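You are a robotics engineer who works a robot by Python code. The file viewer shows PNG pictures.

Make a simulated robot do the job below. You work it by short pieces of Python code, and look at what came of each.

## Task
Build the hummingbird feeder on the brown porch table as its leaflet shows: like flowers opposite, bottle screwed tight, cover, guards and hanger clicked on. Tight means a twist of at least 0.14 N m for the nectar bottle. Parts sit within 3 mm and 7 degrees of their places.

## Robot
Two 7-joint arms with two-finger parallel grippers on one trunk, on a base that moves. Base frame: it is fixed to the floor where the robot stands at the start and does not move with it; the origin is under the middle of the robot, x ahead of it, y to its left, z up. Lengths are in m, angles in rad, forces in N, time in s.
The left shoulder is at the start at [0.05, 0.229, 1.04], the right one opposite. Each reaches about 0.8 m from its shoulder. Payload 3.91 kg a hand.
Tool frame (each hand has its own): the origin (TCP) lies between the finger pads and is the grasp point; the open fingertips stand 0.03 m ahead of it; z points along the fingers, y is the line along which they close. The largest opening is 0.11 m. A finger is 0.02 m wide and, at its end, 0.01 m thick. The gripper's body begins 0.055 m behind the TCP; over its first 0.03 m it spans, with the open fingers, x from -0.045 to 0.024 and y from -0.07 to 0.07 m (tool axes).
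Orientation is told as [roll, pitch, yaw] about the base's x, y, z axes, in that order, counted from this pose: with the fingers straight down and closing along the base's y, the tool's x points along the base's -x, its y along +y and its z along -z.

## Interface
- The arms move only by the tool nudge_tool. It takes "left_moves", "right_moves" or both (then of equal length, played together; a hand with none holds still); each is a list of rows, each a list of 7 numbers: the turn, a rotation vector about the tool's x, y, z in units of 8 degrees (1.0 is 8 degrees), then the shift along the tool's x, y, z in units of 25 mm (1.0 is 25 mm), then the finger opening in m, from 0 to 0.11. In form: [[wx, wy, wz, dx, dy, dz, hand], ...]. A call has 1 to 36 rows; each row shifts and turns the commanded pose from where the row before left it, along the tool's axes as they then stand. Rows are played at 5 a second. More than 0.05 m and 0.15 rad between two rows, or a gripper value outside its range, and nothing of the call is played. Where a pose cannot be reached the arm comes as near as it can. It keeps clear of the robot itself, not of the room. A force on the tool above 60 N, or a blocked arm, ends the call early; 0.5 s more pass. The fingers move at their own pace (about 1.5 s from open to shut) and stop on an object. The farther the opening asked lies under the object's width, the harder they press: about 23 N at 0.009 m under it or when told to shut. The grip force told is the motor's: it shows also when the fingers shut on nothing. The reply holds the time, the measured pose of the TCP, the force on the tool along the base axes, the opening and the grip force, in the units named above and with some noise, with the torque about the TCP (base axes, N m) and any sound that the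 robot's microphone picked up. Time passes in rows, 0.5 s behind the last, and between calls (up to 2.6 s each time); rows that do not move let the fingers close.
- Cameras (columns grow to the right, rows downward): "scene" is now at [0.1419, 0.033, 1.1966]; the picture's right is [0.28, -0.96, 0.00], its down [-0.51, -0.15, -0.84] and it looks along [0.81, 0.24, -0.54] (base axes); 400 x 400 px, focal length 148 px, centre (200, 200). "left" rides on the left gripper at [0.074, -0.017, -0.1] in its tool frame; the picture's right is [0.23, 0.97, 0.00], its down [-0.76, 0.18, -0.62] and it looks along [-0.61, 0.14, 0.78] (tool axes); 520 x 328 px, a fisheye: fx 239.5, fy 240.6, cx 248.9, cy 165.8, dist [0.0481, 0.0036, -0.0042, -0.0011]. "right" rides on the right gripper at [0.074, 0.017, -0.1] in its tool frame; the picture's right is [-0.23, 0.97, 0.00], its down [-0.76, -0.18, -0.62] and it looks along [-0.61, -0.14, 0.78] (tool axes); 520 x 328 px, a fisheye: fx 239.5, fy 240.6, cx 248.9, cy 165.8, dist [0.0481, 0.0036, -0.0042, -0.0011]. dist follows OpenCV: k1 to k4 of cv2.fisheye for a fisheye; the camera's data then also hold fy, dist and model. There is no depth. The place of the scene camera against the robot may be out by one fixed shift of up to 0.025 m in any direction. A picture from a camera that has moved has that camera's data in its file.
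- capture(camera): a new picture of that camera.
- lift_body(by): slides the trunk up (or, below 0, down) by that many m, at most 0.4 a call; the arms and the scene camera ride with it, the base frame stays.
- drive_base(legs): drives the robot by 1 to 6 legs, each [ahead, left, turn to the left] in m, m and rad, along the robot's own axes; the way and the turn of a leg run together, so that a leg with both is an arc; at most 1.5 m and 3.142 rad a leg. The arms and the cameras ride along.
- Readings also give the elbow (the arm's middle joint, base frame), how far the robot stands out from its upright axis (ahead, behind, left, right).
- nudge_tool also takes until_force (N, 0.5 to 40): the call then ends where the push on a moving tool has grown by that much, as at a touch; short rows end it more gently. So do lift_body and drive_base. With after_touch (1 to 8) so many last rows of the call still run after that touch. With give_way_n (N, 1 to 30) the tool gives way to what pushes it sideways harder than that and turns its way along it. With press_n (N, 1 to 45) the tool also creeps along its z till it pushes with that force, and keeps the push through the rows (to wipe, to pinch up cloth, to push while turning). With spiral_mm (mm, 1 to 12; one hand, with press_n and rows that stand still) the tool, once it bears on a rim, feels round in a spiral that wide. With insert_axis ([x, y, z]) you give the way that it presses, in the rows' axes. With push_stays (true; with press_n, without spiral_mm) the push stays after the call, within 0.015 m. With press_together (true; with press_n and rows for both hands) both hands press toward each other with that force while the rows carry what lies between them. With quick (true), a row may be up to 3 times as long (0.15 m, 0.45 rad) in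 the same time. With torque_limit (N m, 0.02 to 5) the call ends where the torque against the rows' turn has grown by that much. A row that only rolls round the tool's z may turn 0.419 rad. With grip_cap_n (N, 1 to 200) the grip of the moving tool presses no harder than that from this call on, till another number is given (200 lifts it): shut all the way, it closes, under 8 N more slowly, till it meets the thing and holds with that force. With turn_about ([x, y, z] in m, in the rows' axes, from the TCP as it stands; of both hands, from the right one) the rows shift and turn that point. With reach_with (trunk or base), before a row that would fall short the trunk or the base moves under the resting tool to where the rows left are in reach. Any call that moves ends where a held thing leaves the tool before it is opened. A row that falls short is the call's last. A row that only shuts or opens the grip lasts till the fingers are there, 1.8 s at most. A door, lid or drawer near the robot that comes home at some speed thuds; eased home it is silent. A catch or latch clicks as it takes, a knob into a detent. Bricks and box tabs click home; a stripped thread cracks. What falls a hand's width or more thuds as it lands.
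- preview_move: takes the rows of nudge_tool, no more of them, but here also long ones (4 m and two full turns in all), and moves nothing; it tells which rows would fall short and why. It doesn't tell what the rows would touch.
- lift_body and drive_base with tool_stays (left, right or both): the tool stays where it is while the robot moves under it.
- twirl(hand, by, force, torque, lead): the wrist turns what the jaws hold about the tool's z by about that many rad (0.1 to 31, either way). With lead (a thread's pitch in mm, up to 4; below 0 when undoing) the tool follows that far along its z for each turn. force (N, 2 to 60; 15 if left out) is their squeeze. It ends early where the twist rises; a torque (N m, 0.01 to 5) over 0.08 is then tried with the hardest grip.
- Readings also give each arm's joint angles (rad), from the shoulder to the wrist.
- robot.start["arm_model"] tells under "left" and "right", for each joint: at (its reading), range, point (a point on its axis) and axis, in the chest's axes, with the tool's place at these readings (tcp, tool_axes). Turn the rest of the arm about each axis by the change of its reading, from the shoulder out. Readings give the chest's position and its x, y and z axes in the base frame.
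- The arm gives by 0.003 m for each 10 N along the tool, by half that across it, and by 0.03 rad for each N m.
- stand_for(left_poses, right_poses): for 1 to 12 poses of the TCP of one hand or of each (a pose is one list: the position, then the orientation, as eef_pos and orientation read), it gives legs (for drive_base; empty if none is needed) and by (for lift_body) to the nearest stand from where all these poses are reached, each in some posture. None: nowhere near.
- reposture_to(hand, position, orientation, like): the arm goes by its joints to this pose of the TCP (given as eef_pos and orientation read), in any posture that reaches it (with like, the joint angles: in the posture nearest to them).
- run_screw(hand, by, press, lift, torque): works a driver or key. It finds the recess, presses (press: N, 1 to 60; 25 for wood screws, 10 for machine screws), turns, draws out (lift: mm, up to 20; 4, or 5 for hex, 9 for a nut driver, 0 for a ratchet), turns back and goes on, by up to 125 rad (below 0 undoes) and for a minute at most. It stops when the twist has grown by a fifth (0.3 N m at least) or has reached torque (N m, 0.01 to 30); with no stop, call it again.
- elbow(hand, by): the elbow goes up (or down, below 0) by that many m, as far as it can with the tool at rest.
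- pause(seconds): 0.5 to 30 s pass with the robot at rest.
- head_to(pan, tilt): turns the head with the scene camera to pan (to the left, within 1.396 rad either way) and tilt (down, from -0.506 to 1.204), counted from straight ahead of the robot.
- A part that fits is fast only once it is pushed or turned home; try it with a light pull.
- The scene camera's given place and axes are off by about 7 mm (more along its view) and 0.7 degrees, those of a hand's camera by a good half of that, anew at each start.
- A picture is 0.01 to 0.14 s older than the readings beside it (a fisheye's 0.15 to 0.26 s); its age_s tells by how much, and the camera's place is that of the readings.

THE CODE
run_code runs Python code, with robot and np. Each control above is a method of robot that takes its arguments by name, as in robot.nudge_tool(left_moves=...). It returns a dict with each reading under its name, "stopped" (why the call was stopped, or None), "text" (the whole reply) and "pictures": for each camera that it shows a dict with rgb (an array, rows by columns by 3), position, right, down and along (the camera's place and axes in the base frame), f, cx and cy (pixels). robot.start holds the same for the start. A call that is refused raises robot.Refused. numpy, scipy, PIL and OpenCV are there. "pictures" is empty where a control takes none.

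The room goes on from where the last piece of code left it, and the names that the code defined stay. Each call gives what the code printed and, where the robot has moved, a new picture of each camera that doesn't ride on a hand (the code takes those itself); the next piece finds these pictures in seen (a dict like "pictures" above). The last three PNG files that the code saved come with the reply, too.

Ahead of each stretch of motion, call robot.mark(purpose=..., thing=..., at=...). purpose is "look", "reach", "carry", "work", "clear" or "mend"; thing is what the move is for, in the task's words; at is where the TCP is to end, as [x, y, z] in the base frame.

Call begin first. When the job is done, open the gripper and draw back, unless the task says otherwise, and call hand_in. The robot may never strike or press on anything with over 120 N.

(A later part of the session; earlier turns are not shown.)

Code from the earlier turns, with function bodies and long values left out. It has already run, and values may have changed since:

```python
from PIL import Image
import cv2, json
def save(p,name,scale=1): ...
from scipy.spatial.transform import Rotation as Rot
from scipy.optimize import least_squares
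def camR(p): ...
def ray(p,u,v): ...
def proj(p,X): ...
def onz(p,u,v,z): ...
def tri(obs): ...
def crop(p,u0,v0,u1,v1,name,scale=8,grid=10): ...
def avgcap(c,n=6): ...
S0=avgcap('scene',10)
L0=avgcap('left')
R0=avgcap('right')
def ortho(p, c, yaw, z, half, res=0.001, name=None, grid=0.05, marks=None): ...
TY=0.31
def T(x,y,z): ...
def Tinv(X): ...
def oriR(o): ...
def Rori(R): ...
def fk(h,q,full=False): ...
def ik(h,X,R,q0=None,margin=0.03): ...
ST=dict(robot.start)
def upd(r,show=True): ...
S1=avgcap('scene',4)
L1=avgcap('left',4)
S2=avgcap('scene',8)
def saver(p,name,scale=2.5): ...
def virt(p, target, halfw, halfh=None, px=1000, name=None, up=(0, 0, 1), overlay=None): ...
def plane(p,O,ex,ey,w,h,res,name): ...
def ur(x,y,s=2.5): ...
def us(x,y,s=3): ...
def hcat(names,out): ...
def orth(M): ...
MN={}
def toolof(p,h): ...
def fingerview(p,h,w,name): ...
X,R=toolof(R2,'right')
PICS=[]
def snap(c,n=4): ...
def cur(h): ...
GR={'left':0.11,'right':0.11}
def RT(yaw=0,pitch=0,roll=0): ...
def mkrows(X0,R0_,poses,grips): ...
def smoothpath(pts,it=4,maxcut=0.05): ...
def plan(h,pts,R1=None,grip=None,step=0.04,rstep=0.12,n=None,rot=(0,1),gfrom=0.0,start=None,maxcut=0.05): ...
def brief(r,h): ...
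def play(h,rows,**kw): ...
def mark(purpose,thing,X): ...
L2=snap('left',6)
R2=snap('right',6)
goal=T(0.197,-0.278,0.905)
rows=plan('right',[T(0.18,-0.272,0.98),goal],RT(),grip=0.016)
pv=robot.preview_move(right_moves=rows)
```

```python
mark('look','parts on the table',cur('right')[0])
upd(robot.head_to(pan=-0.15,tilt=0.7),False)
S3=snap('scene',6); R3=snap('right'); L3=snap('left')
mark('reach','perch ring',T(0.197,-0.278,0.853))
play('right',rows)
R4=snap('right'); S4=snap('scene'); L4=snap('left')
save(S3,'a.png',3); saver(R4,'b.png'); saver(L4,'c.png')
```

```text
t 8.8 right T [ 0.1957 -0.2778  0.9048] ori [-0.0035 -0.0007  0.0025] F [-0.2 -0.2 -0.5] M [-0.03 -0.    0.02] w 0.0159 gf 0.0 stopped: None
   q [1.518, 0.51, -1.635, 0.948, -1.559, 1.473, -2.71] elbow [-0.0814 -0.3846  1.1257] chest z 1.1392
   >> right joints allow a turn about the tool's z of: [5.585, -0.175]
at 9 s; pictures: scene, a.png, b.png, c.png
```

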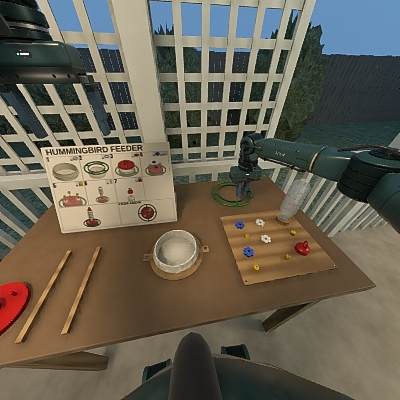

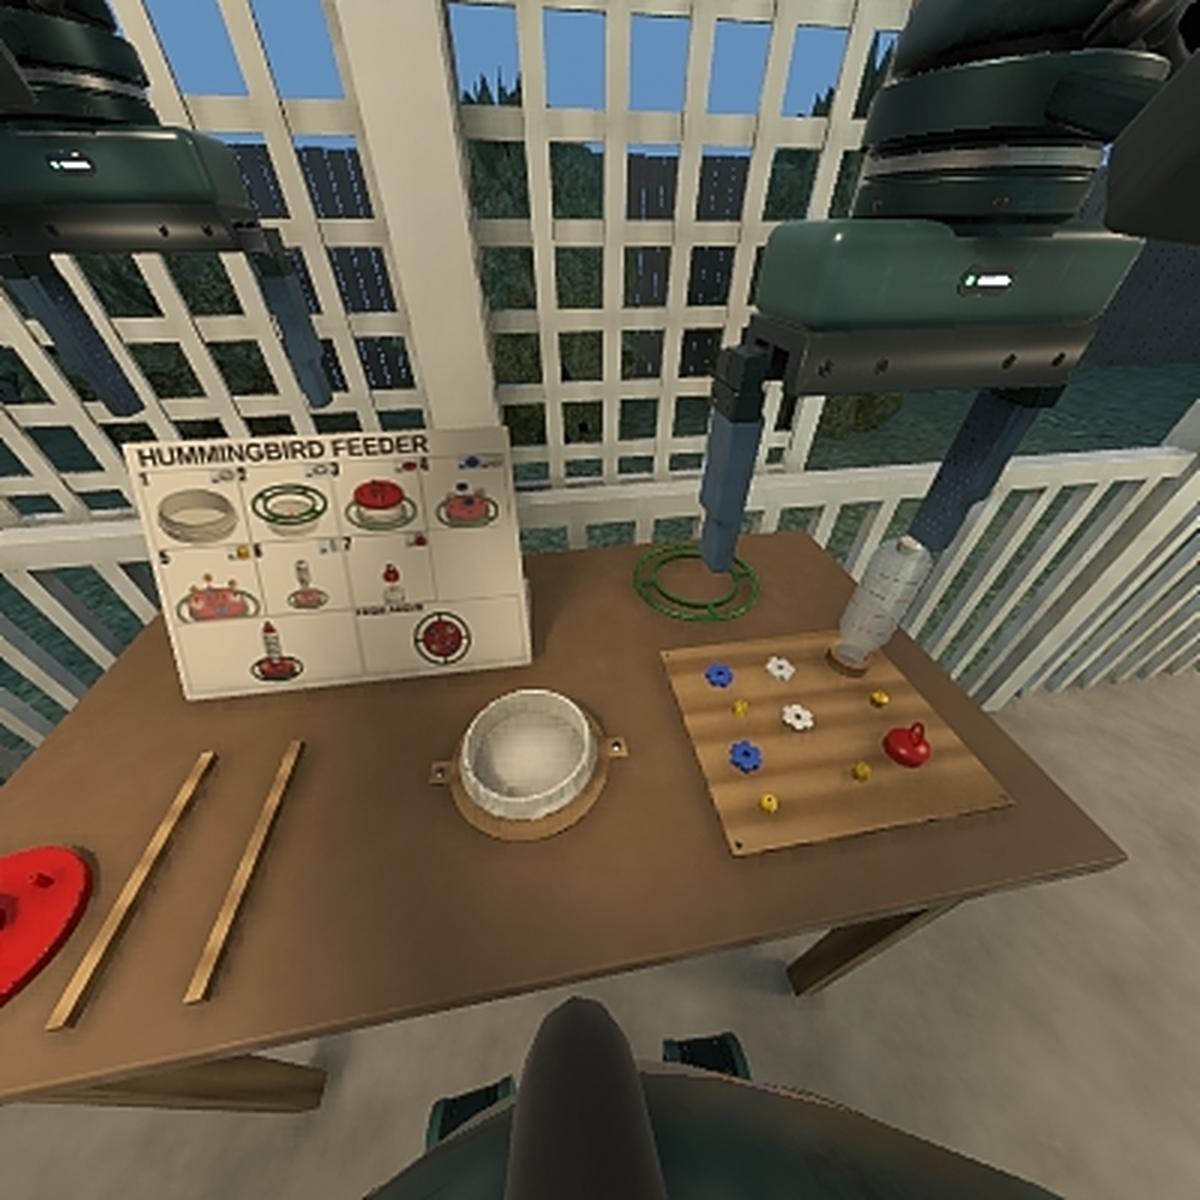

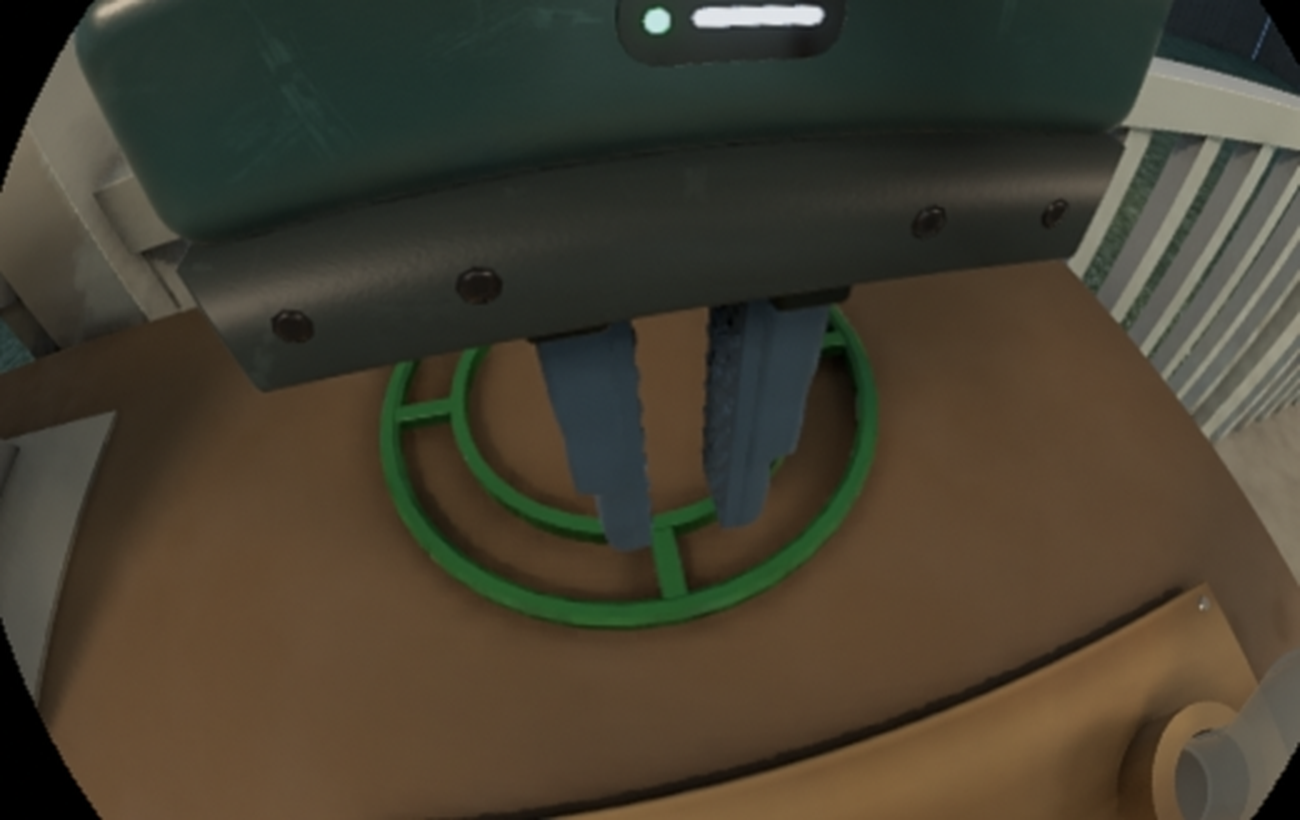

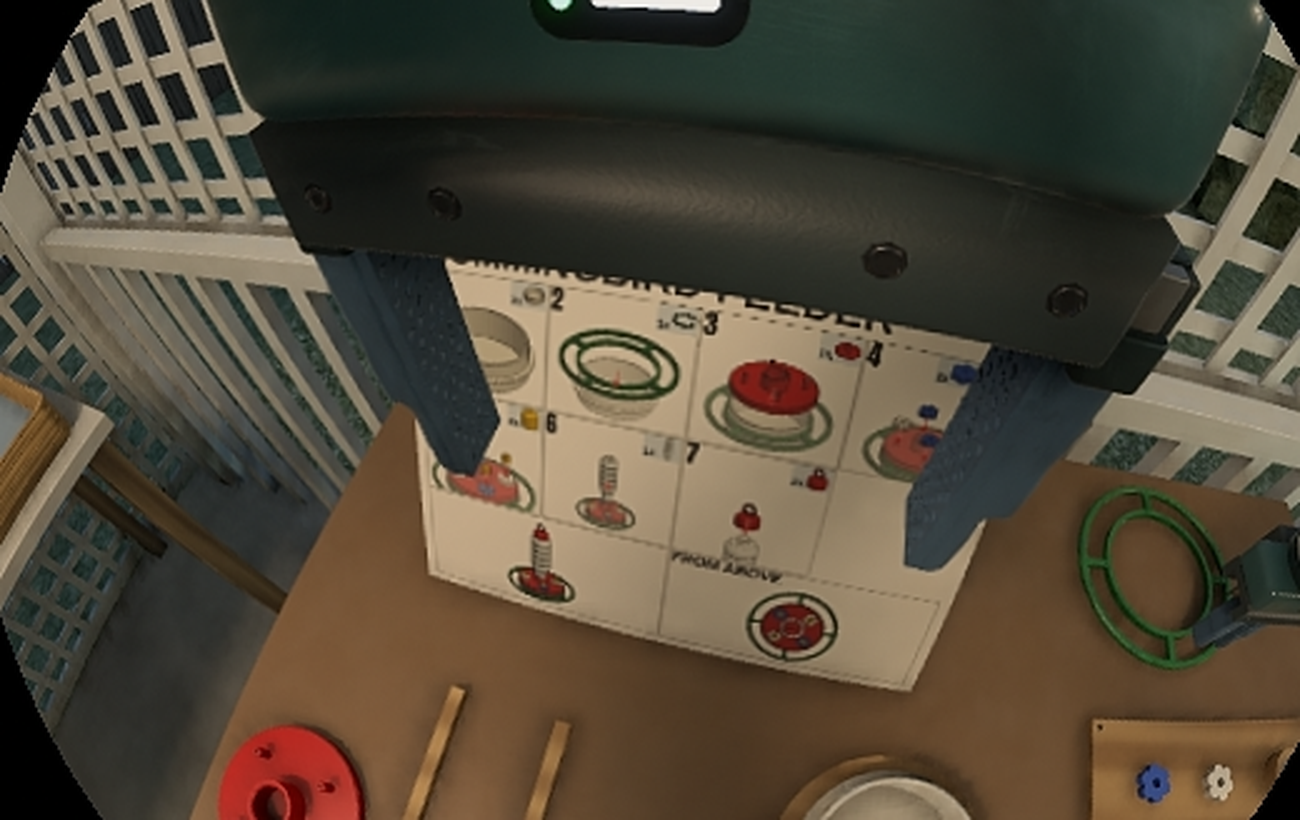

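```python
def bright(p,g=1.7):
    q=dict(p); q['rgb']=(np.asarray(p['rgb'],float)*g).clip(0,255); return q
crop(bright(R4),185,65,310,210,'a.png',9)
crop(bright(R0),130,120,190,190,'t0.png',12);crop(bright(R0),320,80,380,150,'t1.png',12);hcat(['t0.png','t1.png'],'b.png')
crop(bright(L0),115,85,175,155,'t0.png',12);crop(bright(L0),305,120,365,190,'t1.png',12);hcat(['t0.png','t1.png'],'c.png')
import os
_hcat=hcat
def hcat(names,out):
    _hcat(names,out)
    for n in names: os.remove(n)
for n in ['t0.png','t1.png','t2.png']: os.remove(n)
```

```text
at 9 s; pictures: a.png, b.png, c.png
```

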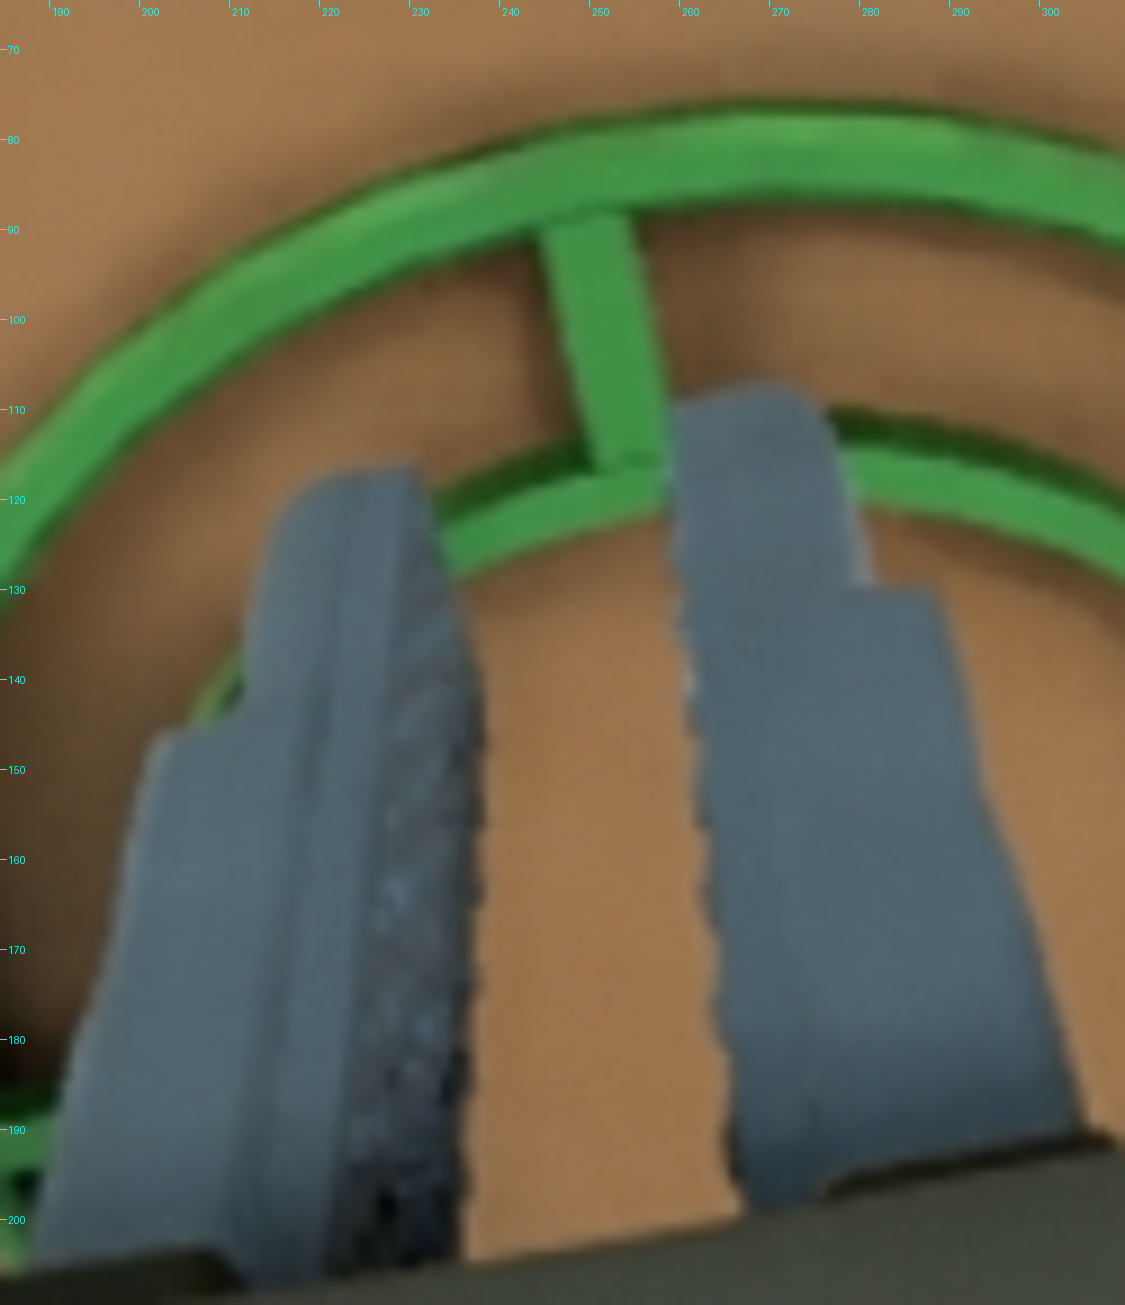

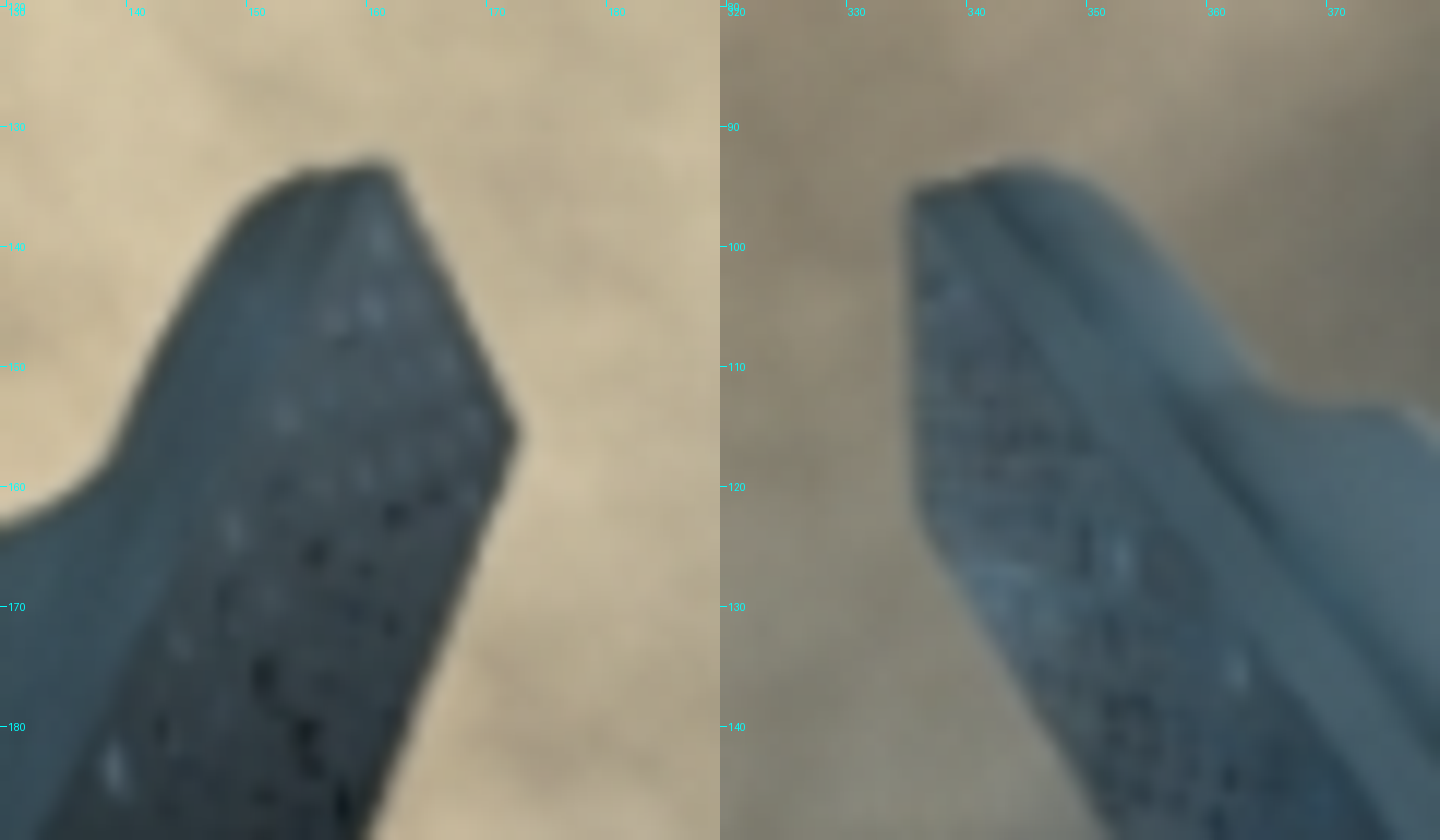

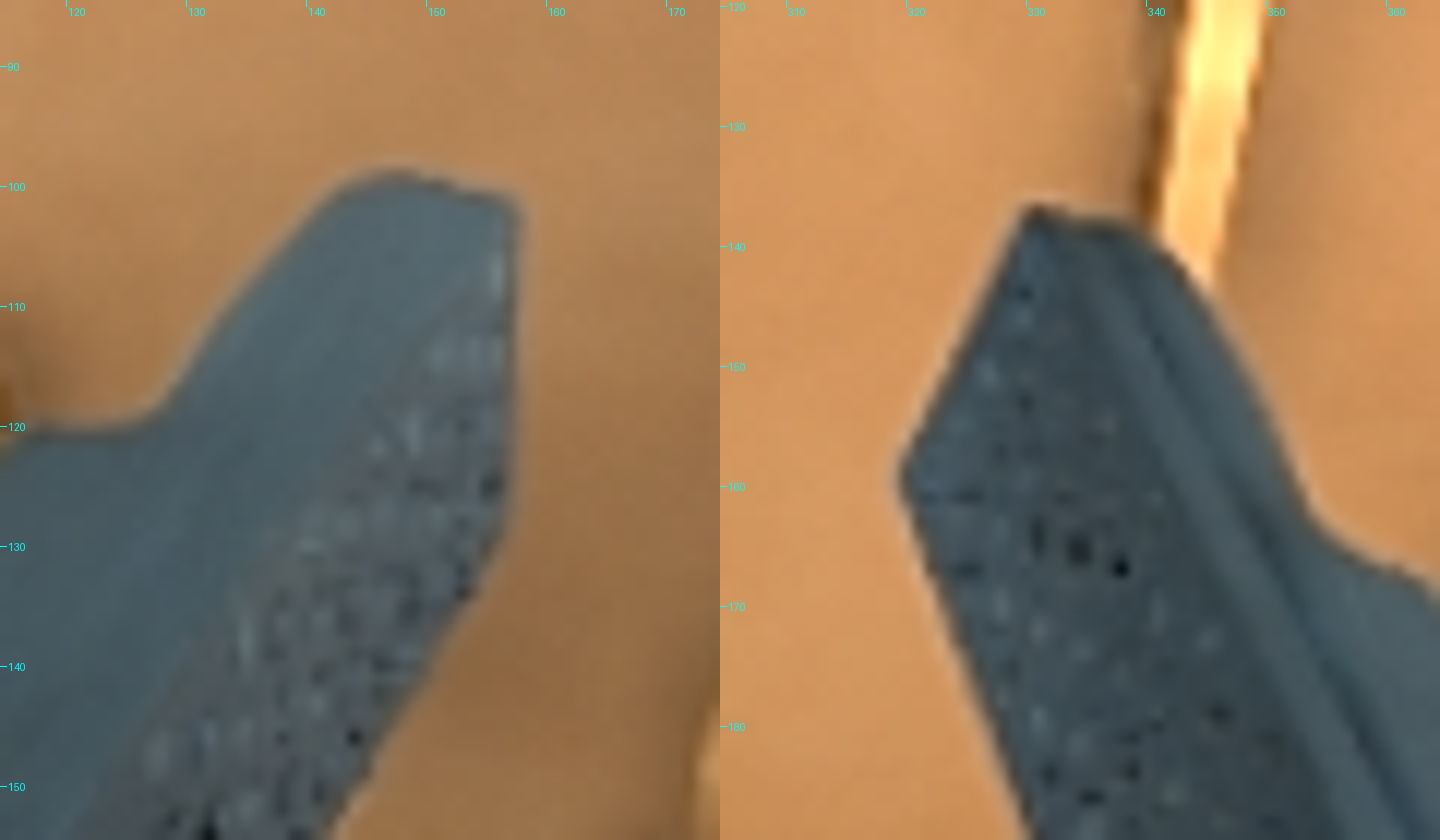

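```python
FC={'right':[(1,-1,.11,162.2,132.6),(-1,-1,.11,173.1,155.5),(1,1,.11,334.75,95.0),(-1,1,.11,335.8,123.0),(1,-1,.016,231.05,115.95),(-1,-1,.016,238.6,140.6),(1,1,.016,258.7,109.2)],
    'left':[(1,-1,.11,158.0,101.0),(-1,-1,.11,157.1,128.4),(1,1,.11,330.0,136.25),(-1,1,.11,319.1,159.25)]}
CAL={'left':np.zeros(6),'right':np.zeros(6),'scene':np.zeros(6)}
def C(p,cal=None,dp=None):
    c=p['cam']; cal=CAL[c] if cal is None else cal; q=dict(p)
    dp=p.get('dp',np.zeros(6)) if dp is None else dp
    if c=='scene':
        R=Rot.from_rotvec(dp[3:]).as_matrix()@orth(camR(p)); q['position']=p['position']+dp[:3]+R@cal[:3]; Rc=R@Rot.from_rotvec(cal[3:6]).as_matrix()
    else:
        X,R=p['tool']; X=X+dp[:3]; R=Rot.from_rotvec(dp[3:]).as_matrix()@R; t,Rm=MN[c]
        q['tool']=(X,R); q['position']=X+R@(t+cal[:3]); Rc=R@Rm@Rot.from_rotvec(cal[3:6]).as_matrix()
    q['right'],q['down'],q['along']=Rc.T; q['dp']=np.zeros(6); return q
def fres(h,cal,a):
    p=dict(R0 if h=='right' else L0); p['tool']=(np.zeros(3),np.eye(3)); q=C(p,cal,np.zeros(6))
    return np.concatenate([proj(q,[sx*a,sy*w/2,0.03])-[u,v] for sx,sy,w,u,v in FC[h]])
for h in ['left','right']:
    s=least_squares(lambda x:np.r_[fres(h,x[:6],x[6])/0.4,x[:3]/0.003,x[3:6]/0.005],np.r_[np.zeros(6),0.01]); CAL[h]=s.x[:6]; print(h,s.x,fres(h,s.x[:6],s.x[6]).round(1))
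for p in (S0,S1,S2): p['cam']='scene'
L1['cam']='left'; L1['tool']=toolof(L1,'left')
q=C(R2)
FE={}
for n,xy,z,kind,r in [('sBL',(633,463),.83,'screw',.008),('sFL',(702,747),.83,'screw',.008),('jL',(325,650),.83,'screw',.009),('jR',(548,617),.83,'screw',.009),
  ('b1',(708,495),.835,'blue',.03),('b2',(730,625),.835,'blue',.03),('w1',(799,478),.835,'white',.03),('w2',(812,557),.835,'white',.03),
  ('g1',(732,550),.838,'yellow',.02),('g2',(749,692),.838,'yellow',.02),('g3',(883,630),.838,'yellow',.02),('g4',(927,516),.838,'yellow',.02)]:
    FE[n]=dict(X=onz(q,*ur(*xy),z),kind=kind,r=r)
FE['sBR']=dict(X=onz(C(R4),*ur(1204,603),.83),kind='screw',r=.008)
def score(im,kind):
    im=im.astype(float)+1; R_,G,B=im[...,0],im[...,1],im[...,2]
    if kind=='screw': return -(R_-B)
    if kind=='blue': return B-R_
    if kind=='white': return B-0.45*R_
    if kind=='yellow': return G-0.25*R_-1.1*B
    if kind=='red': return R_-1.6*G
from scipy import ndimage as ndi
def detect(p,X,kind,r,wide=1.5):
    q=C(p); v=virt(q,X,r*wide,px=120,up=T(1,0,0.5)-T(0,0,0)); sc=score(v['rgb'],kind)
    yy,xx=np.mgrid[:120,:120]; rr=np.hypot(xx-60,yy-60)
    sm=ndi.gaussian_filter(sc,6); sm[rr>45]=-1e9; cy,cx=np.unravel_index(sm.argmax(),sm.shape)
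    r2=np.hypot(xx-cx,yy-cy)
    bg=np.median(sc[(r2>27)&(r2<35)]) if kind=='screw' else np.median(sc[rr>50]); fg=sm.max()
    m=sc>bg+(fg-bg)*(0.5 if kind in('screw','blue') else 0.33); m=ndi.binary_fill_holes(m); lab,_=ndi.label(m); m=lab==lab[cy,cx]
    cy,cx=ndi.center_of_mass(m); uv=proj(q,v['position']+ray(v,cx,cy))
    o=(v['rgb']*1.3).clip(0,255).astype(np.uint8); o[m^ndi.binary_erosion(m)]=(0,255,255)
    return uv,o
def detall(pics,names):
    rows=[];D={}
    for pn,p in pics.items():
        row=[]
        for n in names:
            f=FE[n]; uv,o=detect(p,f['X'],f['kind'],f['r']); D[pn,n]=uv; o=o.copy(); cv2.putText(o,pn+' '+n,(2,10),0,0.4,(255,255,255)); row.append(o)
        rows.append(np.hstack(row))
    Image.fromarray(np.vstack(rows)).save('a.png'); return D
BP=dict(L0=L0,L1=L1,L2=L2,R2=R2,R4=R4,S0=S0,S2=S2,S3=S3)
D=detall(BP,list(FE))
```

```text
left [-0.0001  0.0028  0.001   0.0001  0.0011  0.002   0.0096] [-0.1  0.   0.1 -0.1  0.1  0.  -0.1  0. ]
right [-0.0038 -0.0008  0.0003  0.0001  0.0027  0.0033  0.0094] [-0.2 -0.2  0.2 -0.3  0.1  0.3  0.2 -0.4  0.4 -0.5  0.6  0.5 -1.2  0.6]
Traceback (most recent call last):
  File "code13", line 55, in <module>
    D=detall(BP,list(FE))
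  File "code13", line 51, in detall
    f=FE[n]; uv,o=detect(p,f['X'],f['kind'],f['r']); D[pn,n]=uv; o=o.copy(); cv2.putText(o,pn+' '+n,(2,10),0,0.4,(255,255,255)); row.append(o)
                  ~~~~~~^^^^^^^^^^^^^^^^^^^^^^^^^^^
  File "code13", line 39, in detect
    sm=ndi.gaussian_filter(sc,6); sm[rr>45]=-1e9; cy,cx=np.unravel_index(sm.argmax(),sm.shape)
                                  ~~^^^^^^^
IndexError: boolean index did not match indexed array along axis 0; size of axis is 119 but size of corresponding boolean axis is 120
at 9 s; pictures: none, as the robot has not moved
```

```python
_virt=virt
def virt(p,target,halfw,halfh=None,**kw): return _virt(p,target,halfw,(halfh or halfw)*(1+1e-9),**kw)
D=detall(BP,list(FE))
```

```text
at 9 s; pictures: a.png
```

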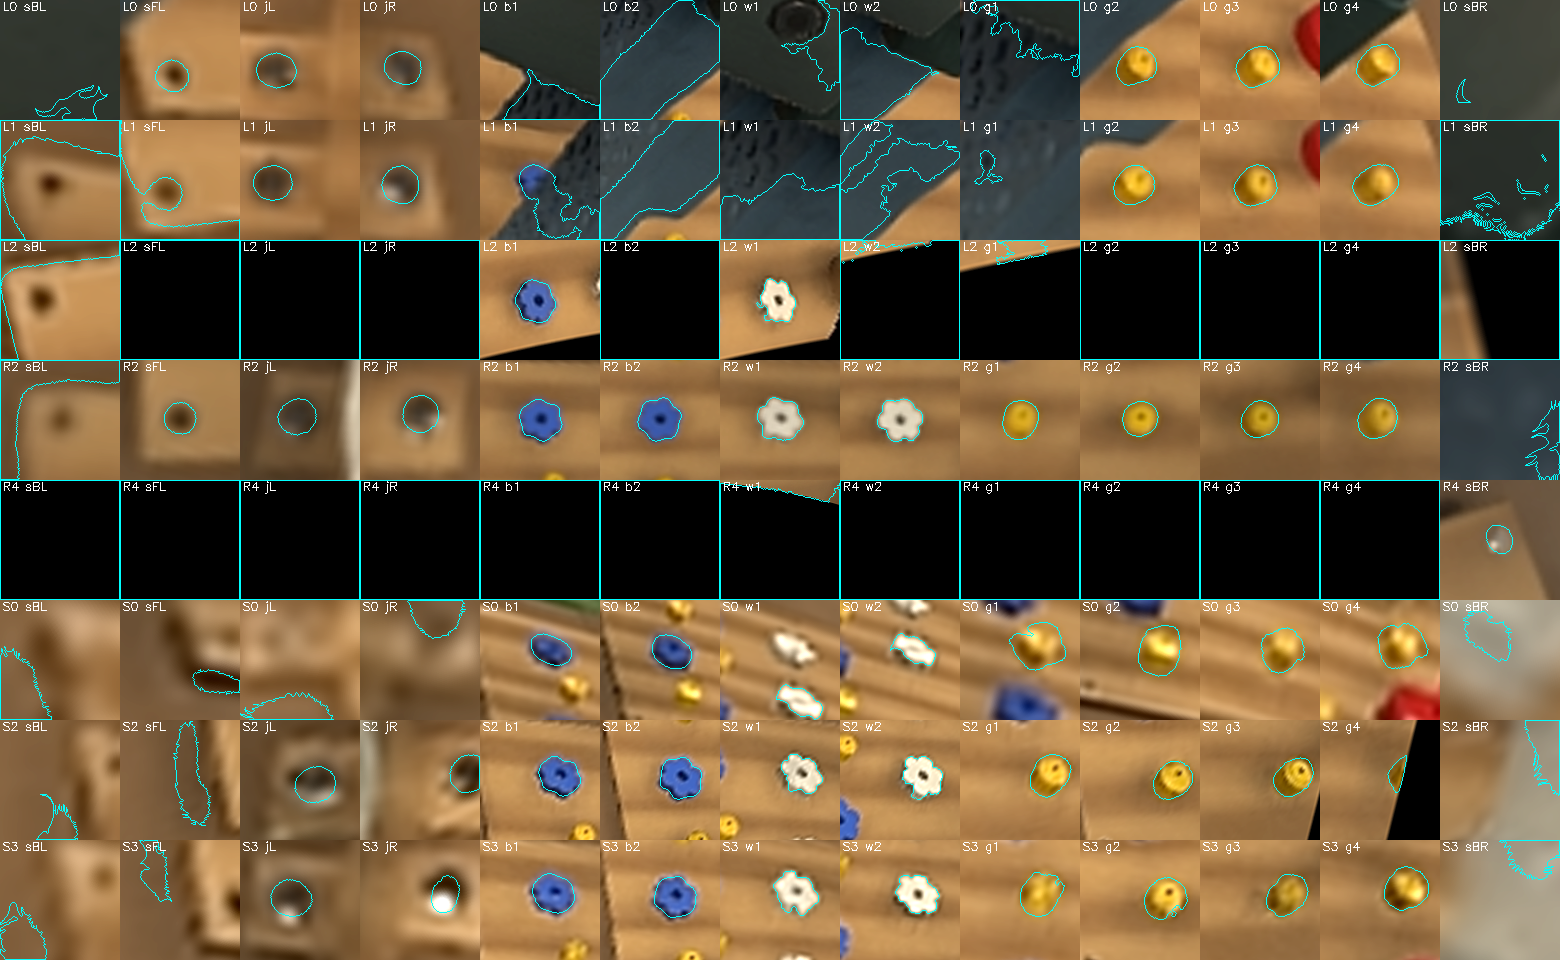

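```python
OBS={}
good=dict(L0='sFL jL jR g2 g3 g4',L1='jL jR g2 g3 g4',L2='b1 w1',R2='sFL jL jR b1 b2 w1 w2 g1 g2 g3 g4',R4='sBR',S0='b1 b2 w2 g2 g3 g4',S2='jL b1 b2 w1 w2 g1 g2 g3',S3='jL b1 b2 w1 w2 g1 g2 g3 g4')
for pn,ns in good.items():
    for n in ns.split(): OBS[pn,n]=D[pn,n]
UP=T(1,0,0.5)-T(0,0,0)
def manual(pn,n,x,y):
    q=C(BP[pn]); v=virt(q,FE[n]['X'],FE[n]['r']*1.5,px=120,up=UP); OBS[pn,n]=proj(q,v['position']+ray(v,x,y))
manual('L1','sBL',51,64);manual('L2','sBL',42,60);manual('R2','sBL',60,59);manual('L1','sFL',45,73);manual('S3','sBL',102,37);manual('S3','jR',84,57)
FA=[0.0095]
def BA(verbose=True):
    pn=sorted({k[0] for k in OBS}); fn=sorted({k[1] for k in OBS})
    x0=np.r_[CAL['left'],CAL['right'],CAL['scene'],FA[0],np.concatenate([BP[k].get('dp',np.zeros(6)) for k in pn]),np.concatenate([FE[n]['X'] for n in fn])]
    ci=dict(left=0,right=6,scene=12); o=19+6*len(pn)
    ob={k:([fn.index(n) for (a,n) in OBS if a==k],np.array([v for (a,n),v in OBS.items() if a==k])) for k in pn}
    def f(x,show=False):
        out=[fres('left',x[:6],x[18])/0.4,fres('right',x[6:12],x[18])/0.4,x[:18]/np.r_[[.003]*3,[.005]*3,[.003]*3,[.005]*3,[.015]*3,[.01]*3]]
        XX=x[o:].reshape(-1,3); out.append((x[o:]-x0[o:])/0.05)
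        for i,k in enumerate(pn):
            p=BP[k]; dp=x[19+6*i:25+6*i]; q=C(p,x[ci[p['cam']]:ci[p['cam']]+6],dp)
            e=proj(q,XX[ob[k][0]])-ob[k][1]
            if show: print(k,'rms %.2f'%np.sqrt((e**2).mean()),'dp',(dp*1000).round(1))
            out+= [e.ravel()/0.3,dp/(np.r_[[.0006]*3,[.001]*3] if p['cam']!='scene' else np.r_[[.002]*3,[.003]*3])]
        return np.concatenate(out)
    s=least_squares(f,x0,x_scale=0.001,loss='soft_l1',f_scale=2); x=s.x; f(x,verbose)
    for c in ci: CAL[c]=x[ci[c]:ci[c]+6].copy()
    FA[0]=x[18]
    for i,k in enumerate(pn): BP[k]['dp']=x[19+6*i:25+6*i].copy()
    for i,n in enumerate(fn): FE[n]['X']=x[o+3*i:o+3*i+3].copy()
    if verbose:
        print({k:(v*1000).round(1) for k,v in CAL.items()},FA)
        for n in fn: print(n,Tinv(FE[n]['X']))
BA()
for i,p in enumerate([R4,L2,R2]): ortho(C(p),T(0.28,-0.278,0),TY,0.828,0.11,0.0004,'t%d.png'%i,grid=0.02)
hcat(['t0.png','t1.png','t2.png'],'a.png')
```

```text
L0 rms 0.09 dp [ 0.2  0.3 -0.2  0.5  0.1  0.3]
L1 rms 0.10 dp [ 0.  -0.3  0.1 -0.5 -0.   0.2]
L2 rms 0.07 dp [ 0.1 -0.1  0.1 -0.2 -0.1  0. ]
R2 rms 0.07 dp [-0.3 -0.   0.1  0.1  0.2 -0.1]
R4 rms 0.00 dp [ 0. -0.  0. -0. -0.  0.]
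S0 rms 0.05 dp [-0.5 -0.5 -0.3 -0.4  0.8 -0.7]
S2 rms 0.09 dp [ 1.4  1.3  0.2  0.5 -1.1  0.5]
S3 rms 0.14 dp [-1.1 -0.   0.1  0.4  0.4 -0.7]
{'left': array([-0.4,  2.7,  0.9,  1.6,  2.2, -0.2]), 'right': array([-4.1, -0.8,  0. ,  2.8,  2.3,  3.7]), 'scene': array([-10. ,   8.5,  15.4,  -0.3,   8.4,   7.9])} [np.float64(0.009467327331921833)]
b1 [ 0.0742 -0.2376  0.8301]
b2 [-0.0382 -0.2238  0.8303]
g1 [ 0.0202 -0.2426  0.8318]
g2 [-0.0911 -0.2236  0.8318]
g3 [-0.0757 -0.335   0.8321]
g4 [ 0.0045 -0.4116  0.8335]
jL [0.0032 0.1015 0.8216]
jR [ 0.0026 -0.0904  0.8214]
sBL [ 0.1238 -0.1831  0.8248]
sBR [ 0.1247 -0.4621  0.83  ]
sFL [-0.1202 -0.1818  0.8244]
w1 [ 0.0704 -0.3175  0.8321]
w2 [-0.0025 -0.3026  0.8321]
at 9 s; pictures: a.png
```

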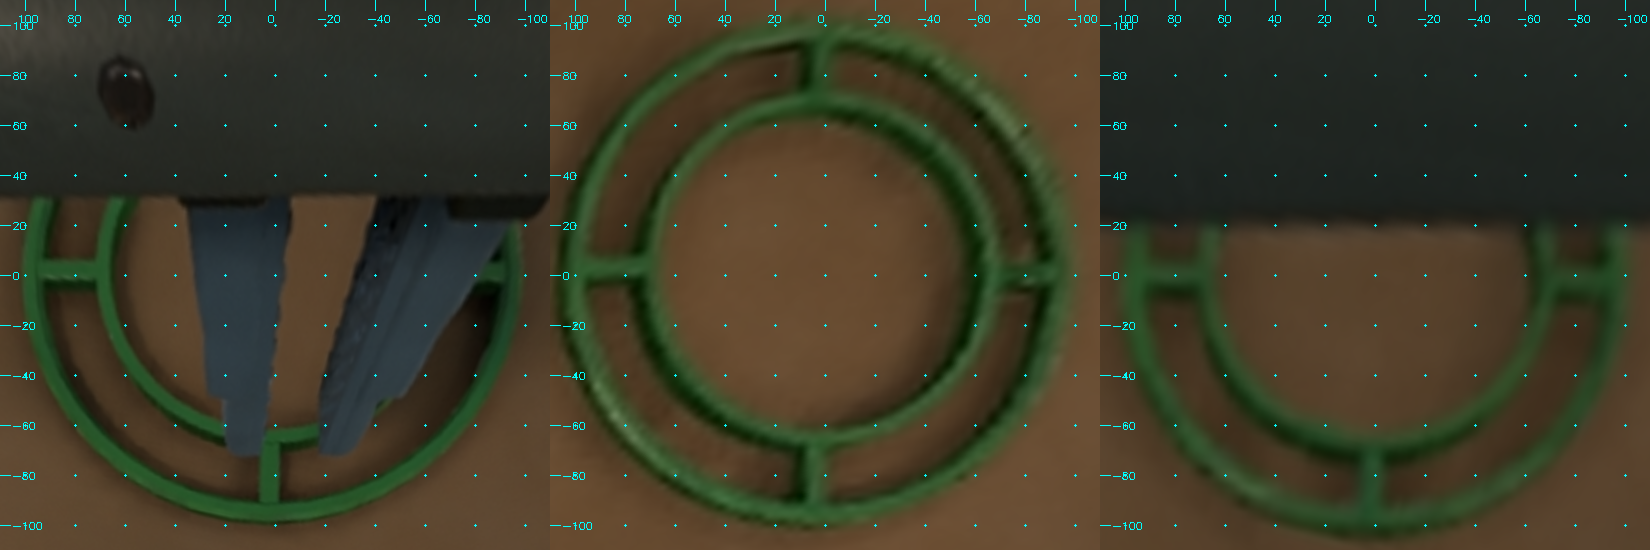

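```python
def rays(p,U,V):
    x=(U-p['cx'])/p['f']; y=(V-p['cy'])/p.get('fy',p['f'])
    if p.get('model')=='fisheye':
        td=np.hypot(x,y); k=p['dist']; t=td.copy()
        for _ in range(8): t=t-(t*(1+k[0]*t**2+k[1]*t**4+k[2]*t**6+k[3]*t**8)-td)/(1+3*k[0]*t**2+5*k[1]*t**4+7*k[2]*t**6+9*k[3]*t**8)
        s=np.sin(t)/np.maximum(td,1e-12); d=np.stack([x*s,y*s,np.cos(t)],-1)
    else:
        d=np.stack([x,y,np.ones_like(x)],-1); d/=np.linalg.norm(d,axis=-1,keepdims=True)
    return d@camR(p).T
def samp(p,X):
    uv=proj(p,X).astype(np.float32); sh=uv.shape[:-1]; uv=uv.reshape(-1,sh[-1],2) if len(sh)>1 else uv[None]
    return cv2.remap(np.asarray(p['rgb']).astype(np.float32),uv[...,0].copy(),uv[...,1].copy(),cv2.INTER_CUBIC).reshape(*sh,3)
def circ(c,r,z=None,n=120,a0=0,a1=2*np.pi):
    a=np.linspace(a0,a1,n,endpoint=False)+TY; z=c[2] if z is None else z
    return np.stack([c[0]+r*np.cos(a),c[1]+r*np.sin(a),np.full(n,z)],-1)
c0=T(0.281,-0.277,0.828); RO={}
for pn in ['R4','R2','L2','S2','S3']:
    q=C(BP[pn])
    for j,r0 in enumerate([0.067,0.096]):
        rs=r0+np.linspace(-0.013,0.013,53); Xs=np.stack([circ(c0,r,n=72) for r in rs],1); im=samp(q,Xs); g=im[...,1]-0.75*im[...,0]-0.4*im[...,2]; pts=[]
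        for i in range(72):
            if min(i%18,18-i%18)<2: continue
            if not(im[i,0,0]>1.5*im[i,0,2] and im[i,-1,0]>1.5*im[i,-1,2]) or g[i].max()<8: continue
            w=(g[i]-0.55*g[i].max()).clip(0); pts.append((Xs[i]*w[:,None]).sum(0)/w.sum())
        RO[pn,j]=(q['position'],np.array(pts))
def f(x,show=False):
    out=[]
    for (pn,j),(o,P_) in RO.items():
        d=P_-o; Y=o+d*((x[2]-o[2])/d[:,2])[:,None]; e=np.hypot(*(Y[:,:2]-x[:2]).T)-x[3+j]
        if show:
            s=least_squares(lambda c:np.hypot(*(Y[:,:2]-c[:2]).T)-c[2],[x[0],x[1],x[3+j]]).x; print(pn,j,len(e),e.std().round(4),Tinv([s[0],s[1],x[2]]),s[2].round(4))
        out.append(e/np.linalg.norm(d,axis=1)*1000)
    return np.concatenate(out)
s=least_squares(f,np.r_[c0,0.067,0.096],x_scale=0.001,loss='soft_l1'); f(s.x,True); RING=s.x; print(Tinv(s.x[:3]),s.x[3:])
ortho(bright(C(R4)),T(0.2,-0.277,0),TY,s.x[2],(0.03,0.04),0.00008,'a.png',grid=0.005)
# table corners
print(Tinv(tri([(C(S0),54.6,228.6),(C(S2),*us(99,888)),(C(L0),473.8,70.5)])[0]),Tinv(tri([(C(S0),342,222),(C(S3),*us(1128,857)),(C(R2),*ur(1128,672))])[0]))
```

```text
R4 0 16 0.0013 [ 0.286  -0.2762  0.8228] 0.0682
R4 1 32 0.0008 [ 0.2857 -0.2768  0.8228] 0.0986
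R2 0 32 0.0014 [ 0.2834 -0.279   0.8228] 0.0686
R2 1 31 0.0011 [ 0.2825 -0.2786  0.8228] 0.0973
L2 0 60 0.0006 [ 0.2838 -0.278   0.8228] 0.0681
L2 1 60 0.0005 [ 0.2836 -0.2776  0.8228] 0.0974
S2 0 60 0.0006 [ 0.2834 -0.2767  0.8228] 0.0681
S2 1 53 0.0013 [ 0.2825 -0.2762  0.8228] 0.0969
S3 0 38 0.0012 [ 0.2842 -0.2779  0.8228] 0.0689
S3 1 43 0.0008 [ 0.283  -0.2769  0.8228] 0.097
[ 0.2837 -0.2773  0.8228] [0.0681 0.0974]
[-0.1862  0.5477  0.82  ] [-0.1846 -0.5235  0.819 ]
at 9 s; pictures: a.png
```

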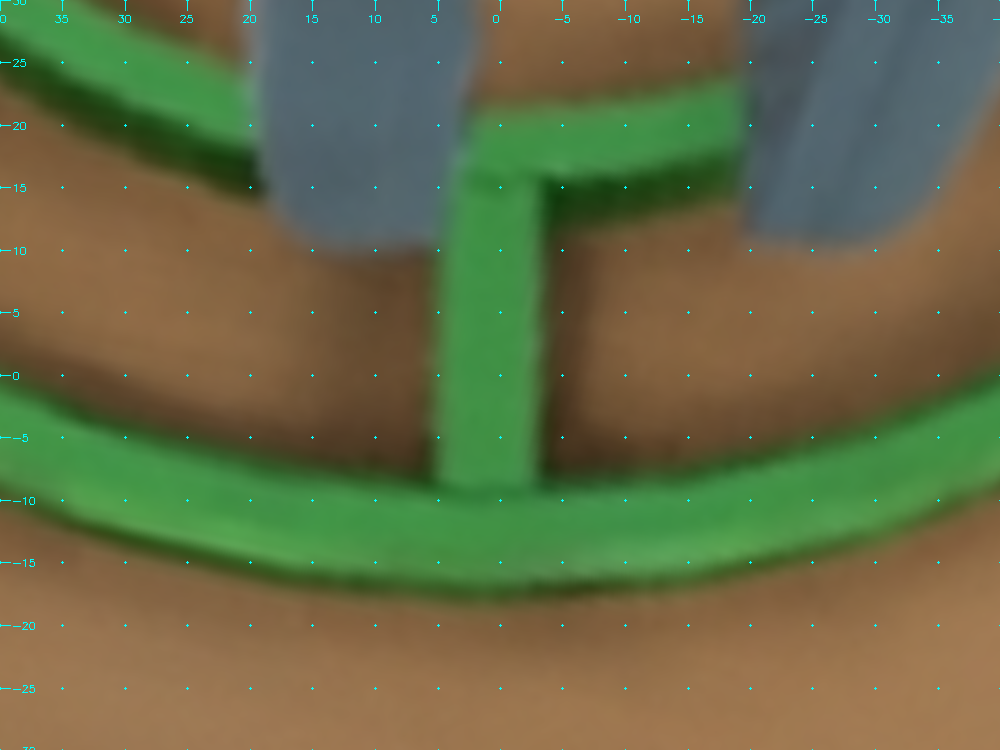

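```python
def curv(p): return C(p)['tool']
mark('reach','perch ring',T(0.2039,-0.2763,0.848))
play('right',plan('right',[T(0.2039,-0.2763,0.862)],RT(),step=0.02))
R5=snap('right'); L5=snap('left')
def fingerpts(p,w=None,z=None):
    X,R=C(p)['tool']; w=p['w'] if w is None else w; out=[]
    for sg in(-1,1):
        for t in np.linspace(0,1,15):
            for x,y in [(-.01+.02*t,0),(-.01+.02*t,.01),(-.01,.01*t),(.01,.01*t)]:
                out.append(X+R@[x,sg*(w/2+y),0.03])
    out=np.array(out)
    if z is not None: out[:,2]=z
    return out
virt(bright(C(R5)),T(0.204,-0.2763,0.825),0.04,px=900,name='a.png',up=UP,overlay=[fingerpts(R5,z=0.825)])
ortho(bright(C(R5)),T(0.2,-0.277,0),TY,0.825,(0.03,0.04),0.00008,'b.png',grid=0.005)
virt(bright(C(L5)),T(0.204,-0.2763,0.835),0.06,px=700,name='c.png')
```

```text
t 9.8 right T [ 0.2052 -0.2748  0.8607] ori [ 0.0052  0.0024 -0.0047] F [ 0.5 -0.3  0.3] M [-0.   -0.04 -0.02] w 0.0159 gf 0.0 stopped: None
   q [1.442, 0.443, -1.639, 0.822, -1.566, 1.401, -2.761] elbow [-0.0779 -0.3641  1.1008] chest z 1.1392
   >> right joints allow a turn about the tool's z of: [5.76, -0.175]
at 10 s; pictures: scene, a.png, b.png, c.png
```

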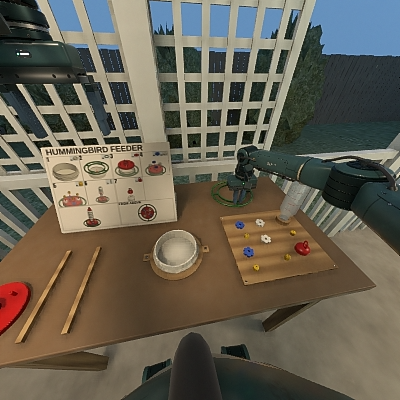

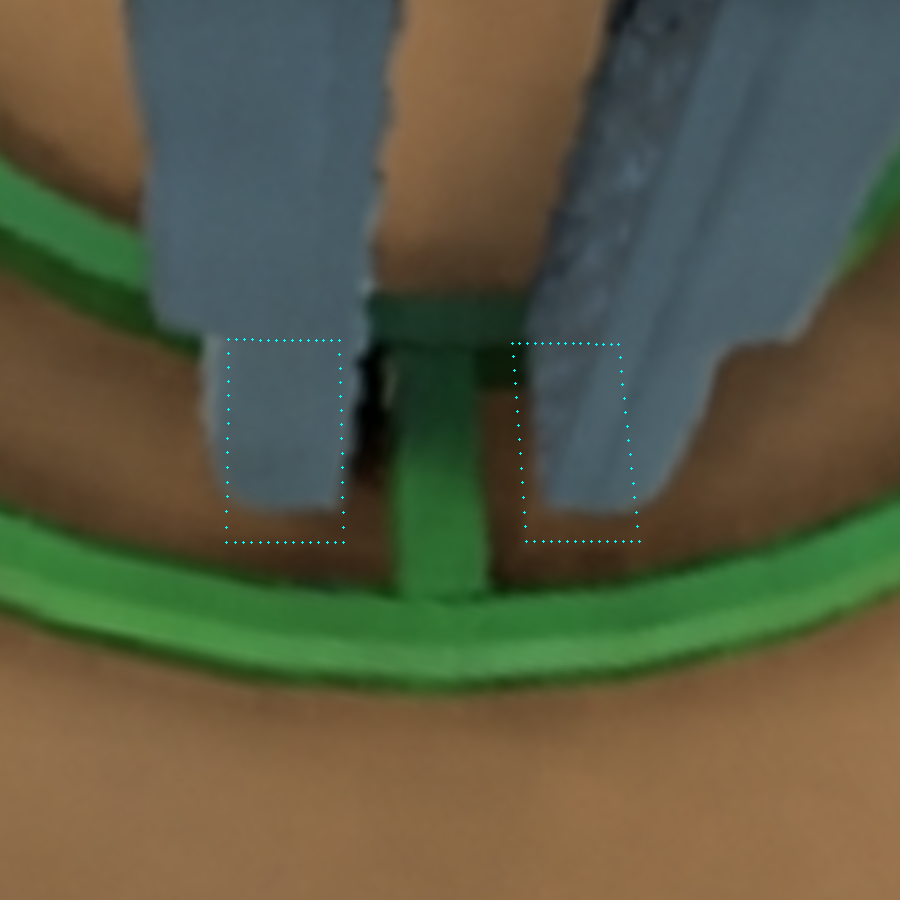

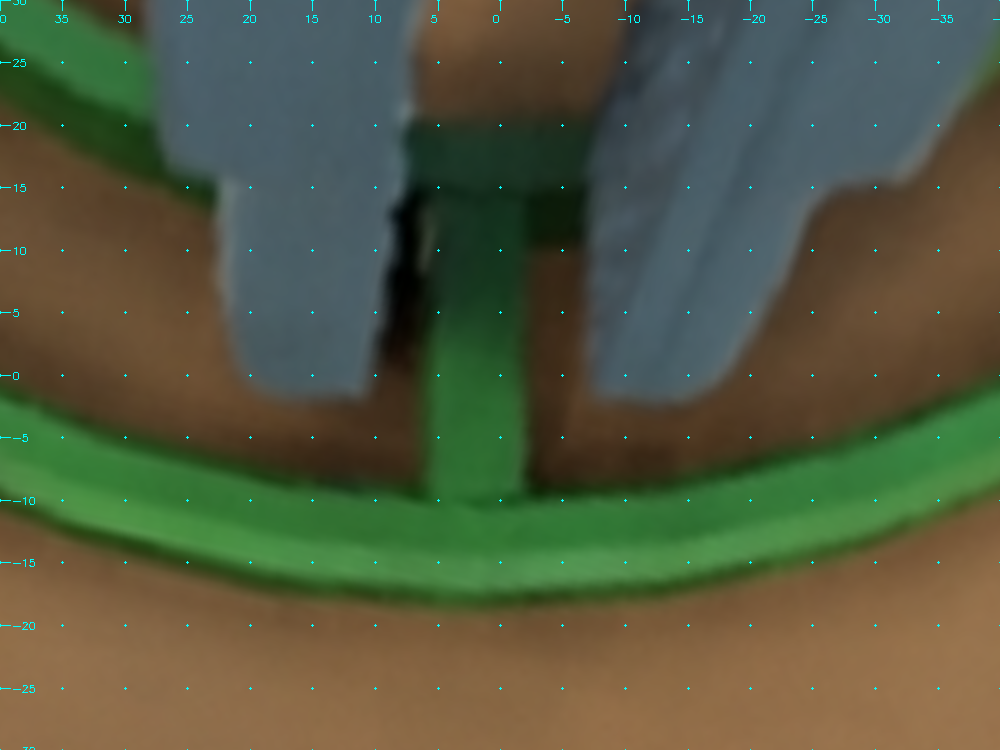

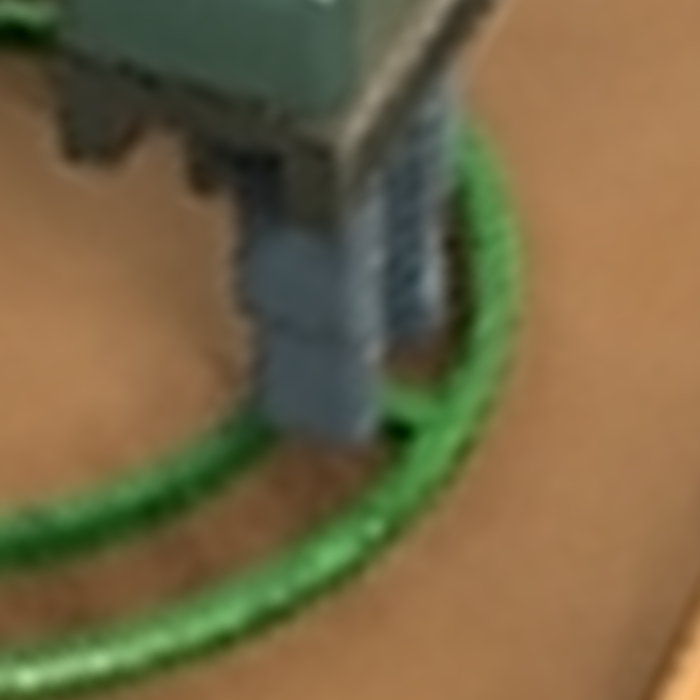

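```python
def dT(x,y,z): return T(x,y,z)-T(0,0,0)
def hold(g,n=1): return [[0,0,0,0,0,0,float(g)]]*n
X,R=cur('right')
r=play('right',plan('right',[X+dT(-0.001,0,-0.004),X+dT(-0.001,0,-0.0122)],n=4),until_force=3)
R6=snap('right')
virt(bright(C(R6)),T(0.204,-0.2763,0.825),0.04,px=900,name='a.png',up=UP,overlay=[fingerpts(R6,z=0.825)])
```

```text
t 10.9 right T [ 0.2049 -0.2758  0.8587] ori [ 0.0052 -0.     -0.0059] F [-0.4  0.2  1.2] M [ 0.03 -0.01 -0.01] w 0.0159 gf 0.1 stopped: stopped in row 3 (right hand): the force on the tool changed by as much as was asked; the commanded pose now lies on the row's line, as far along as the tool got
   q [1.44, 0.445, -1.639, 0.822, -1.567, 1.398, -2.763] elbow [-0.078  -0.3656  1.0985] chest z 1.1391
   >> right joints allow a turn about the tool's z of: [5.76, -0.175]
   >> stopped in row 3 (right hand): the force on the tool changed by as much as was asked; the commanded pose now lies on the row's line, as far along as the tool got
at 11 s; pictures: scene, a.png
```

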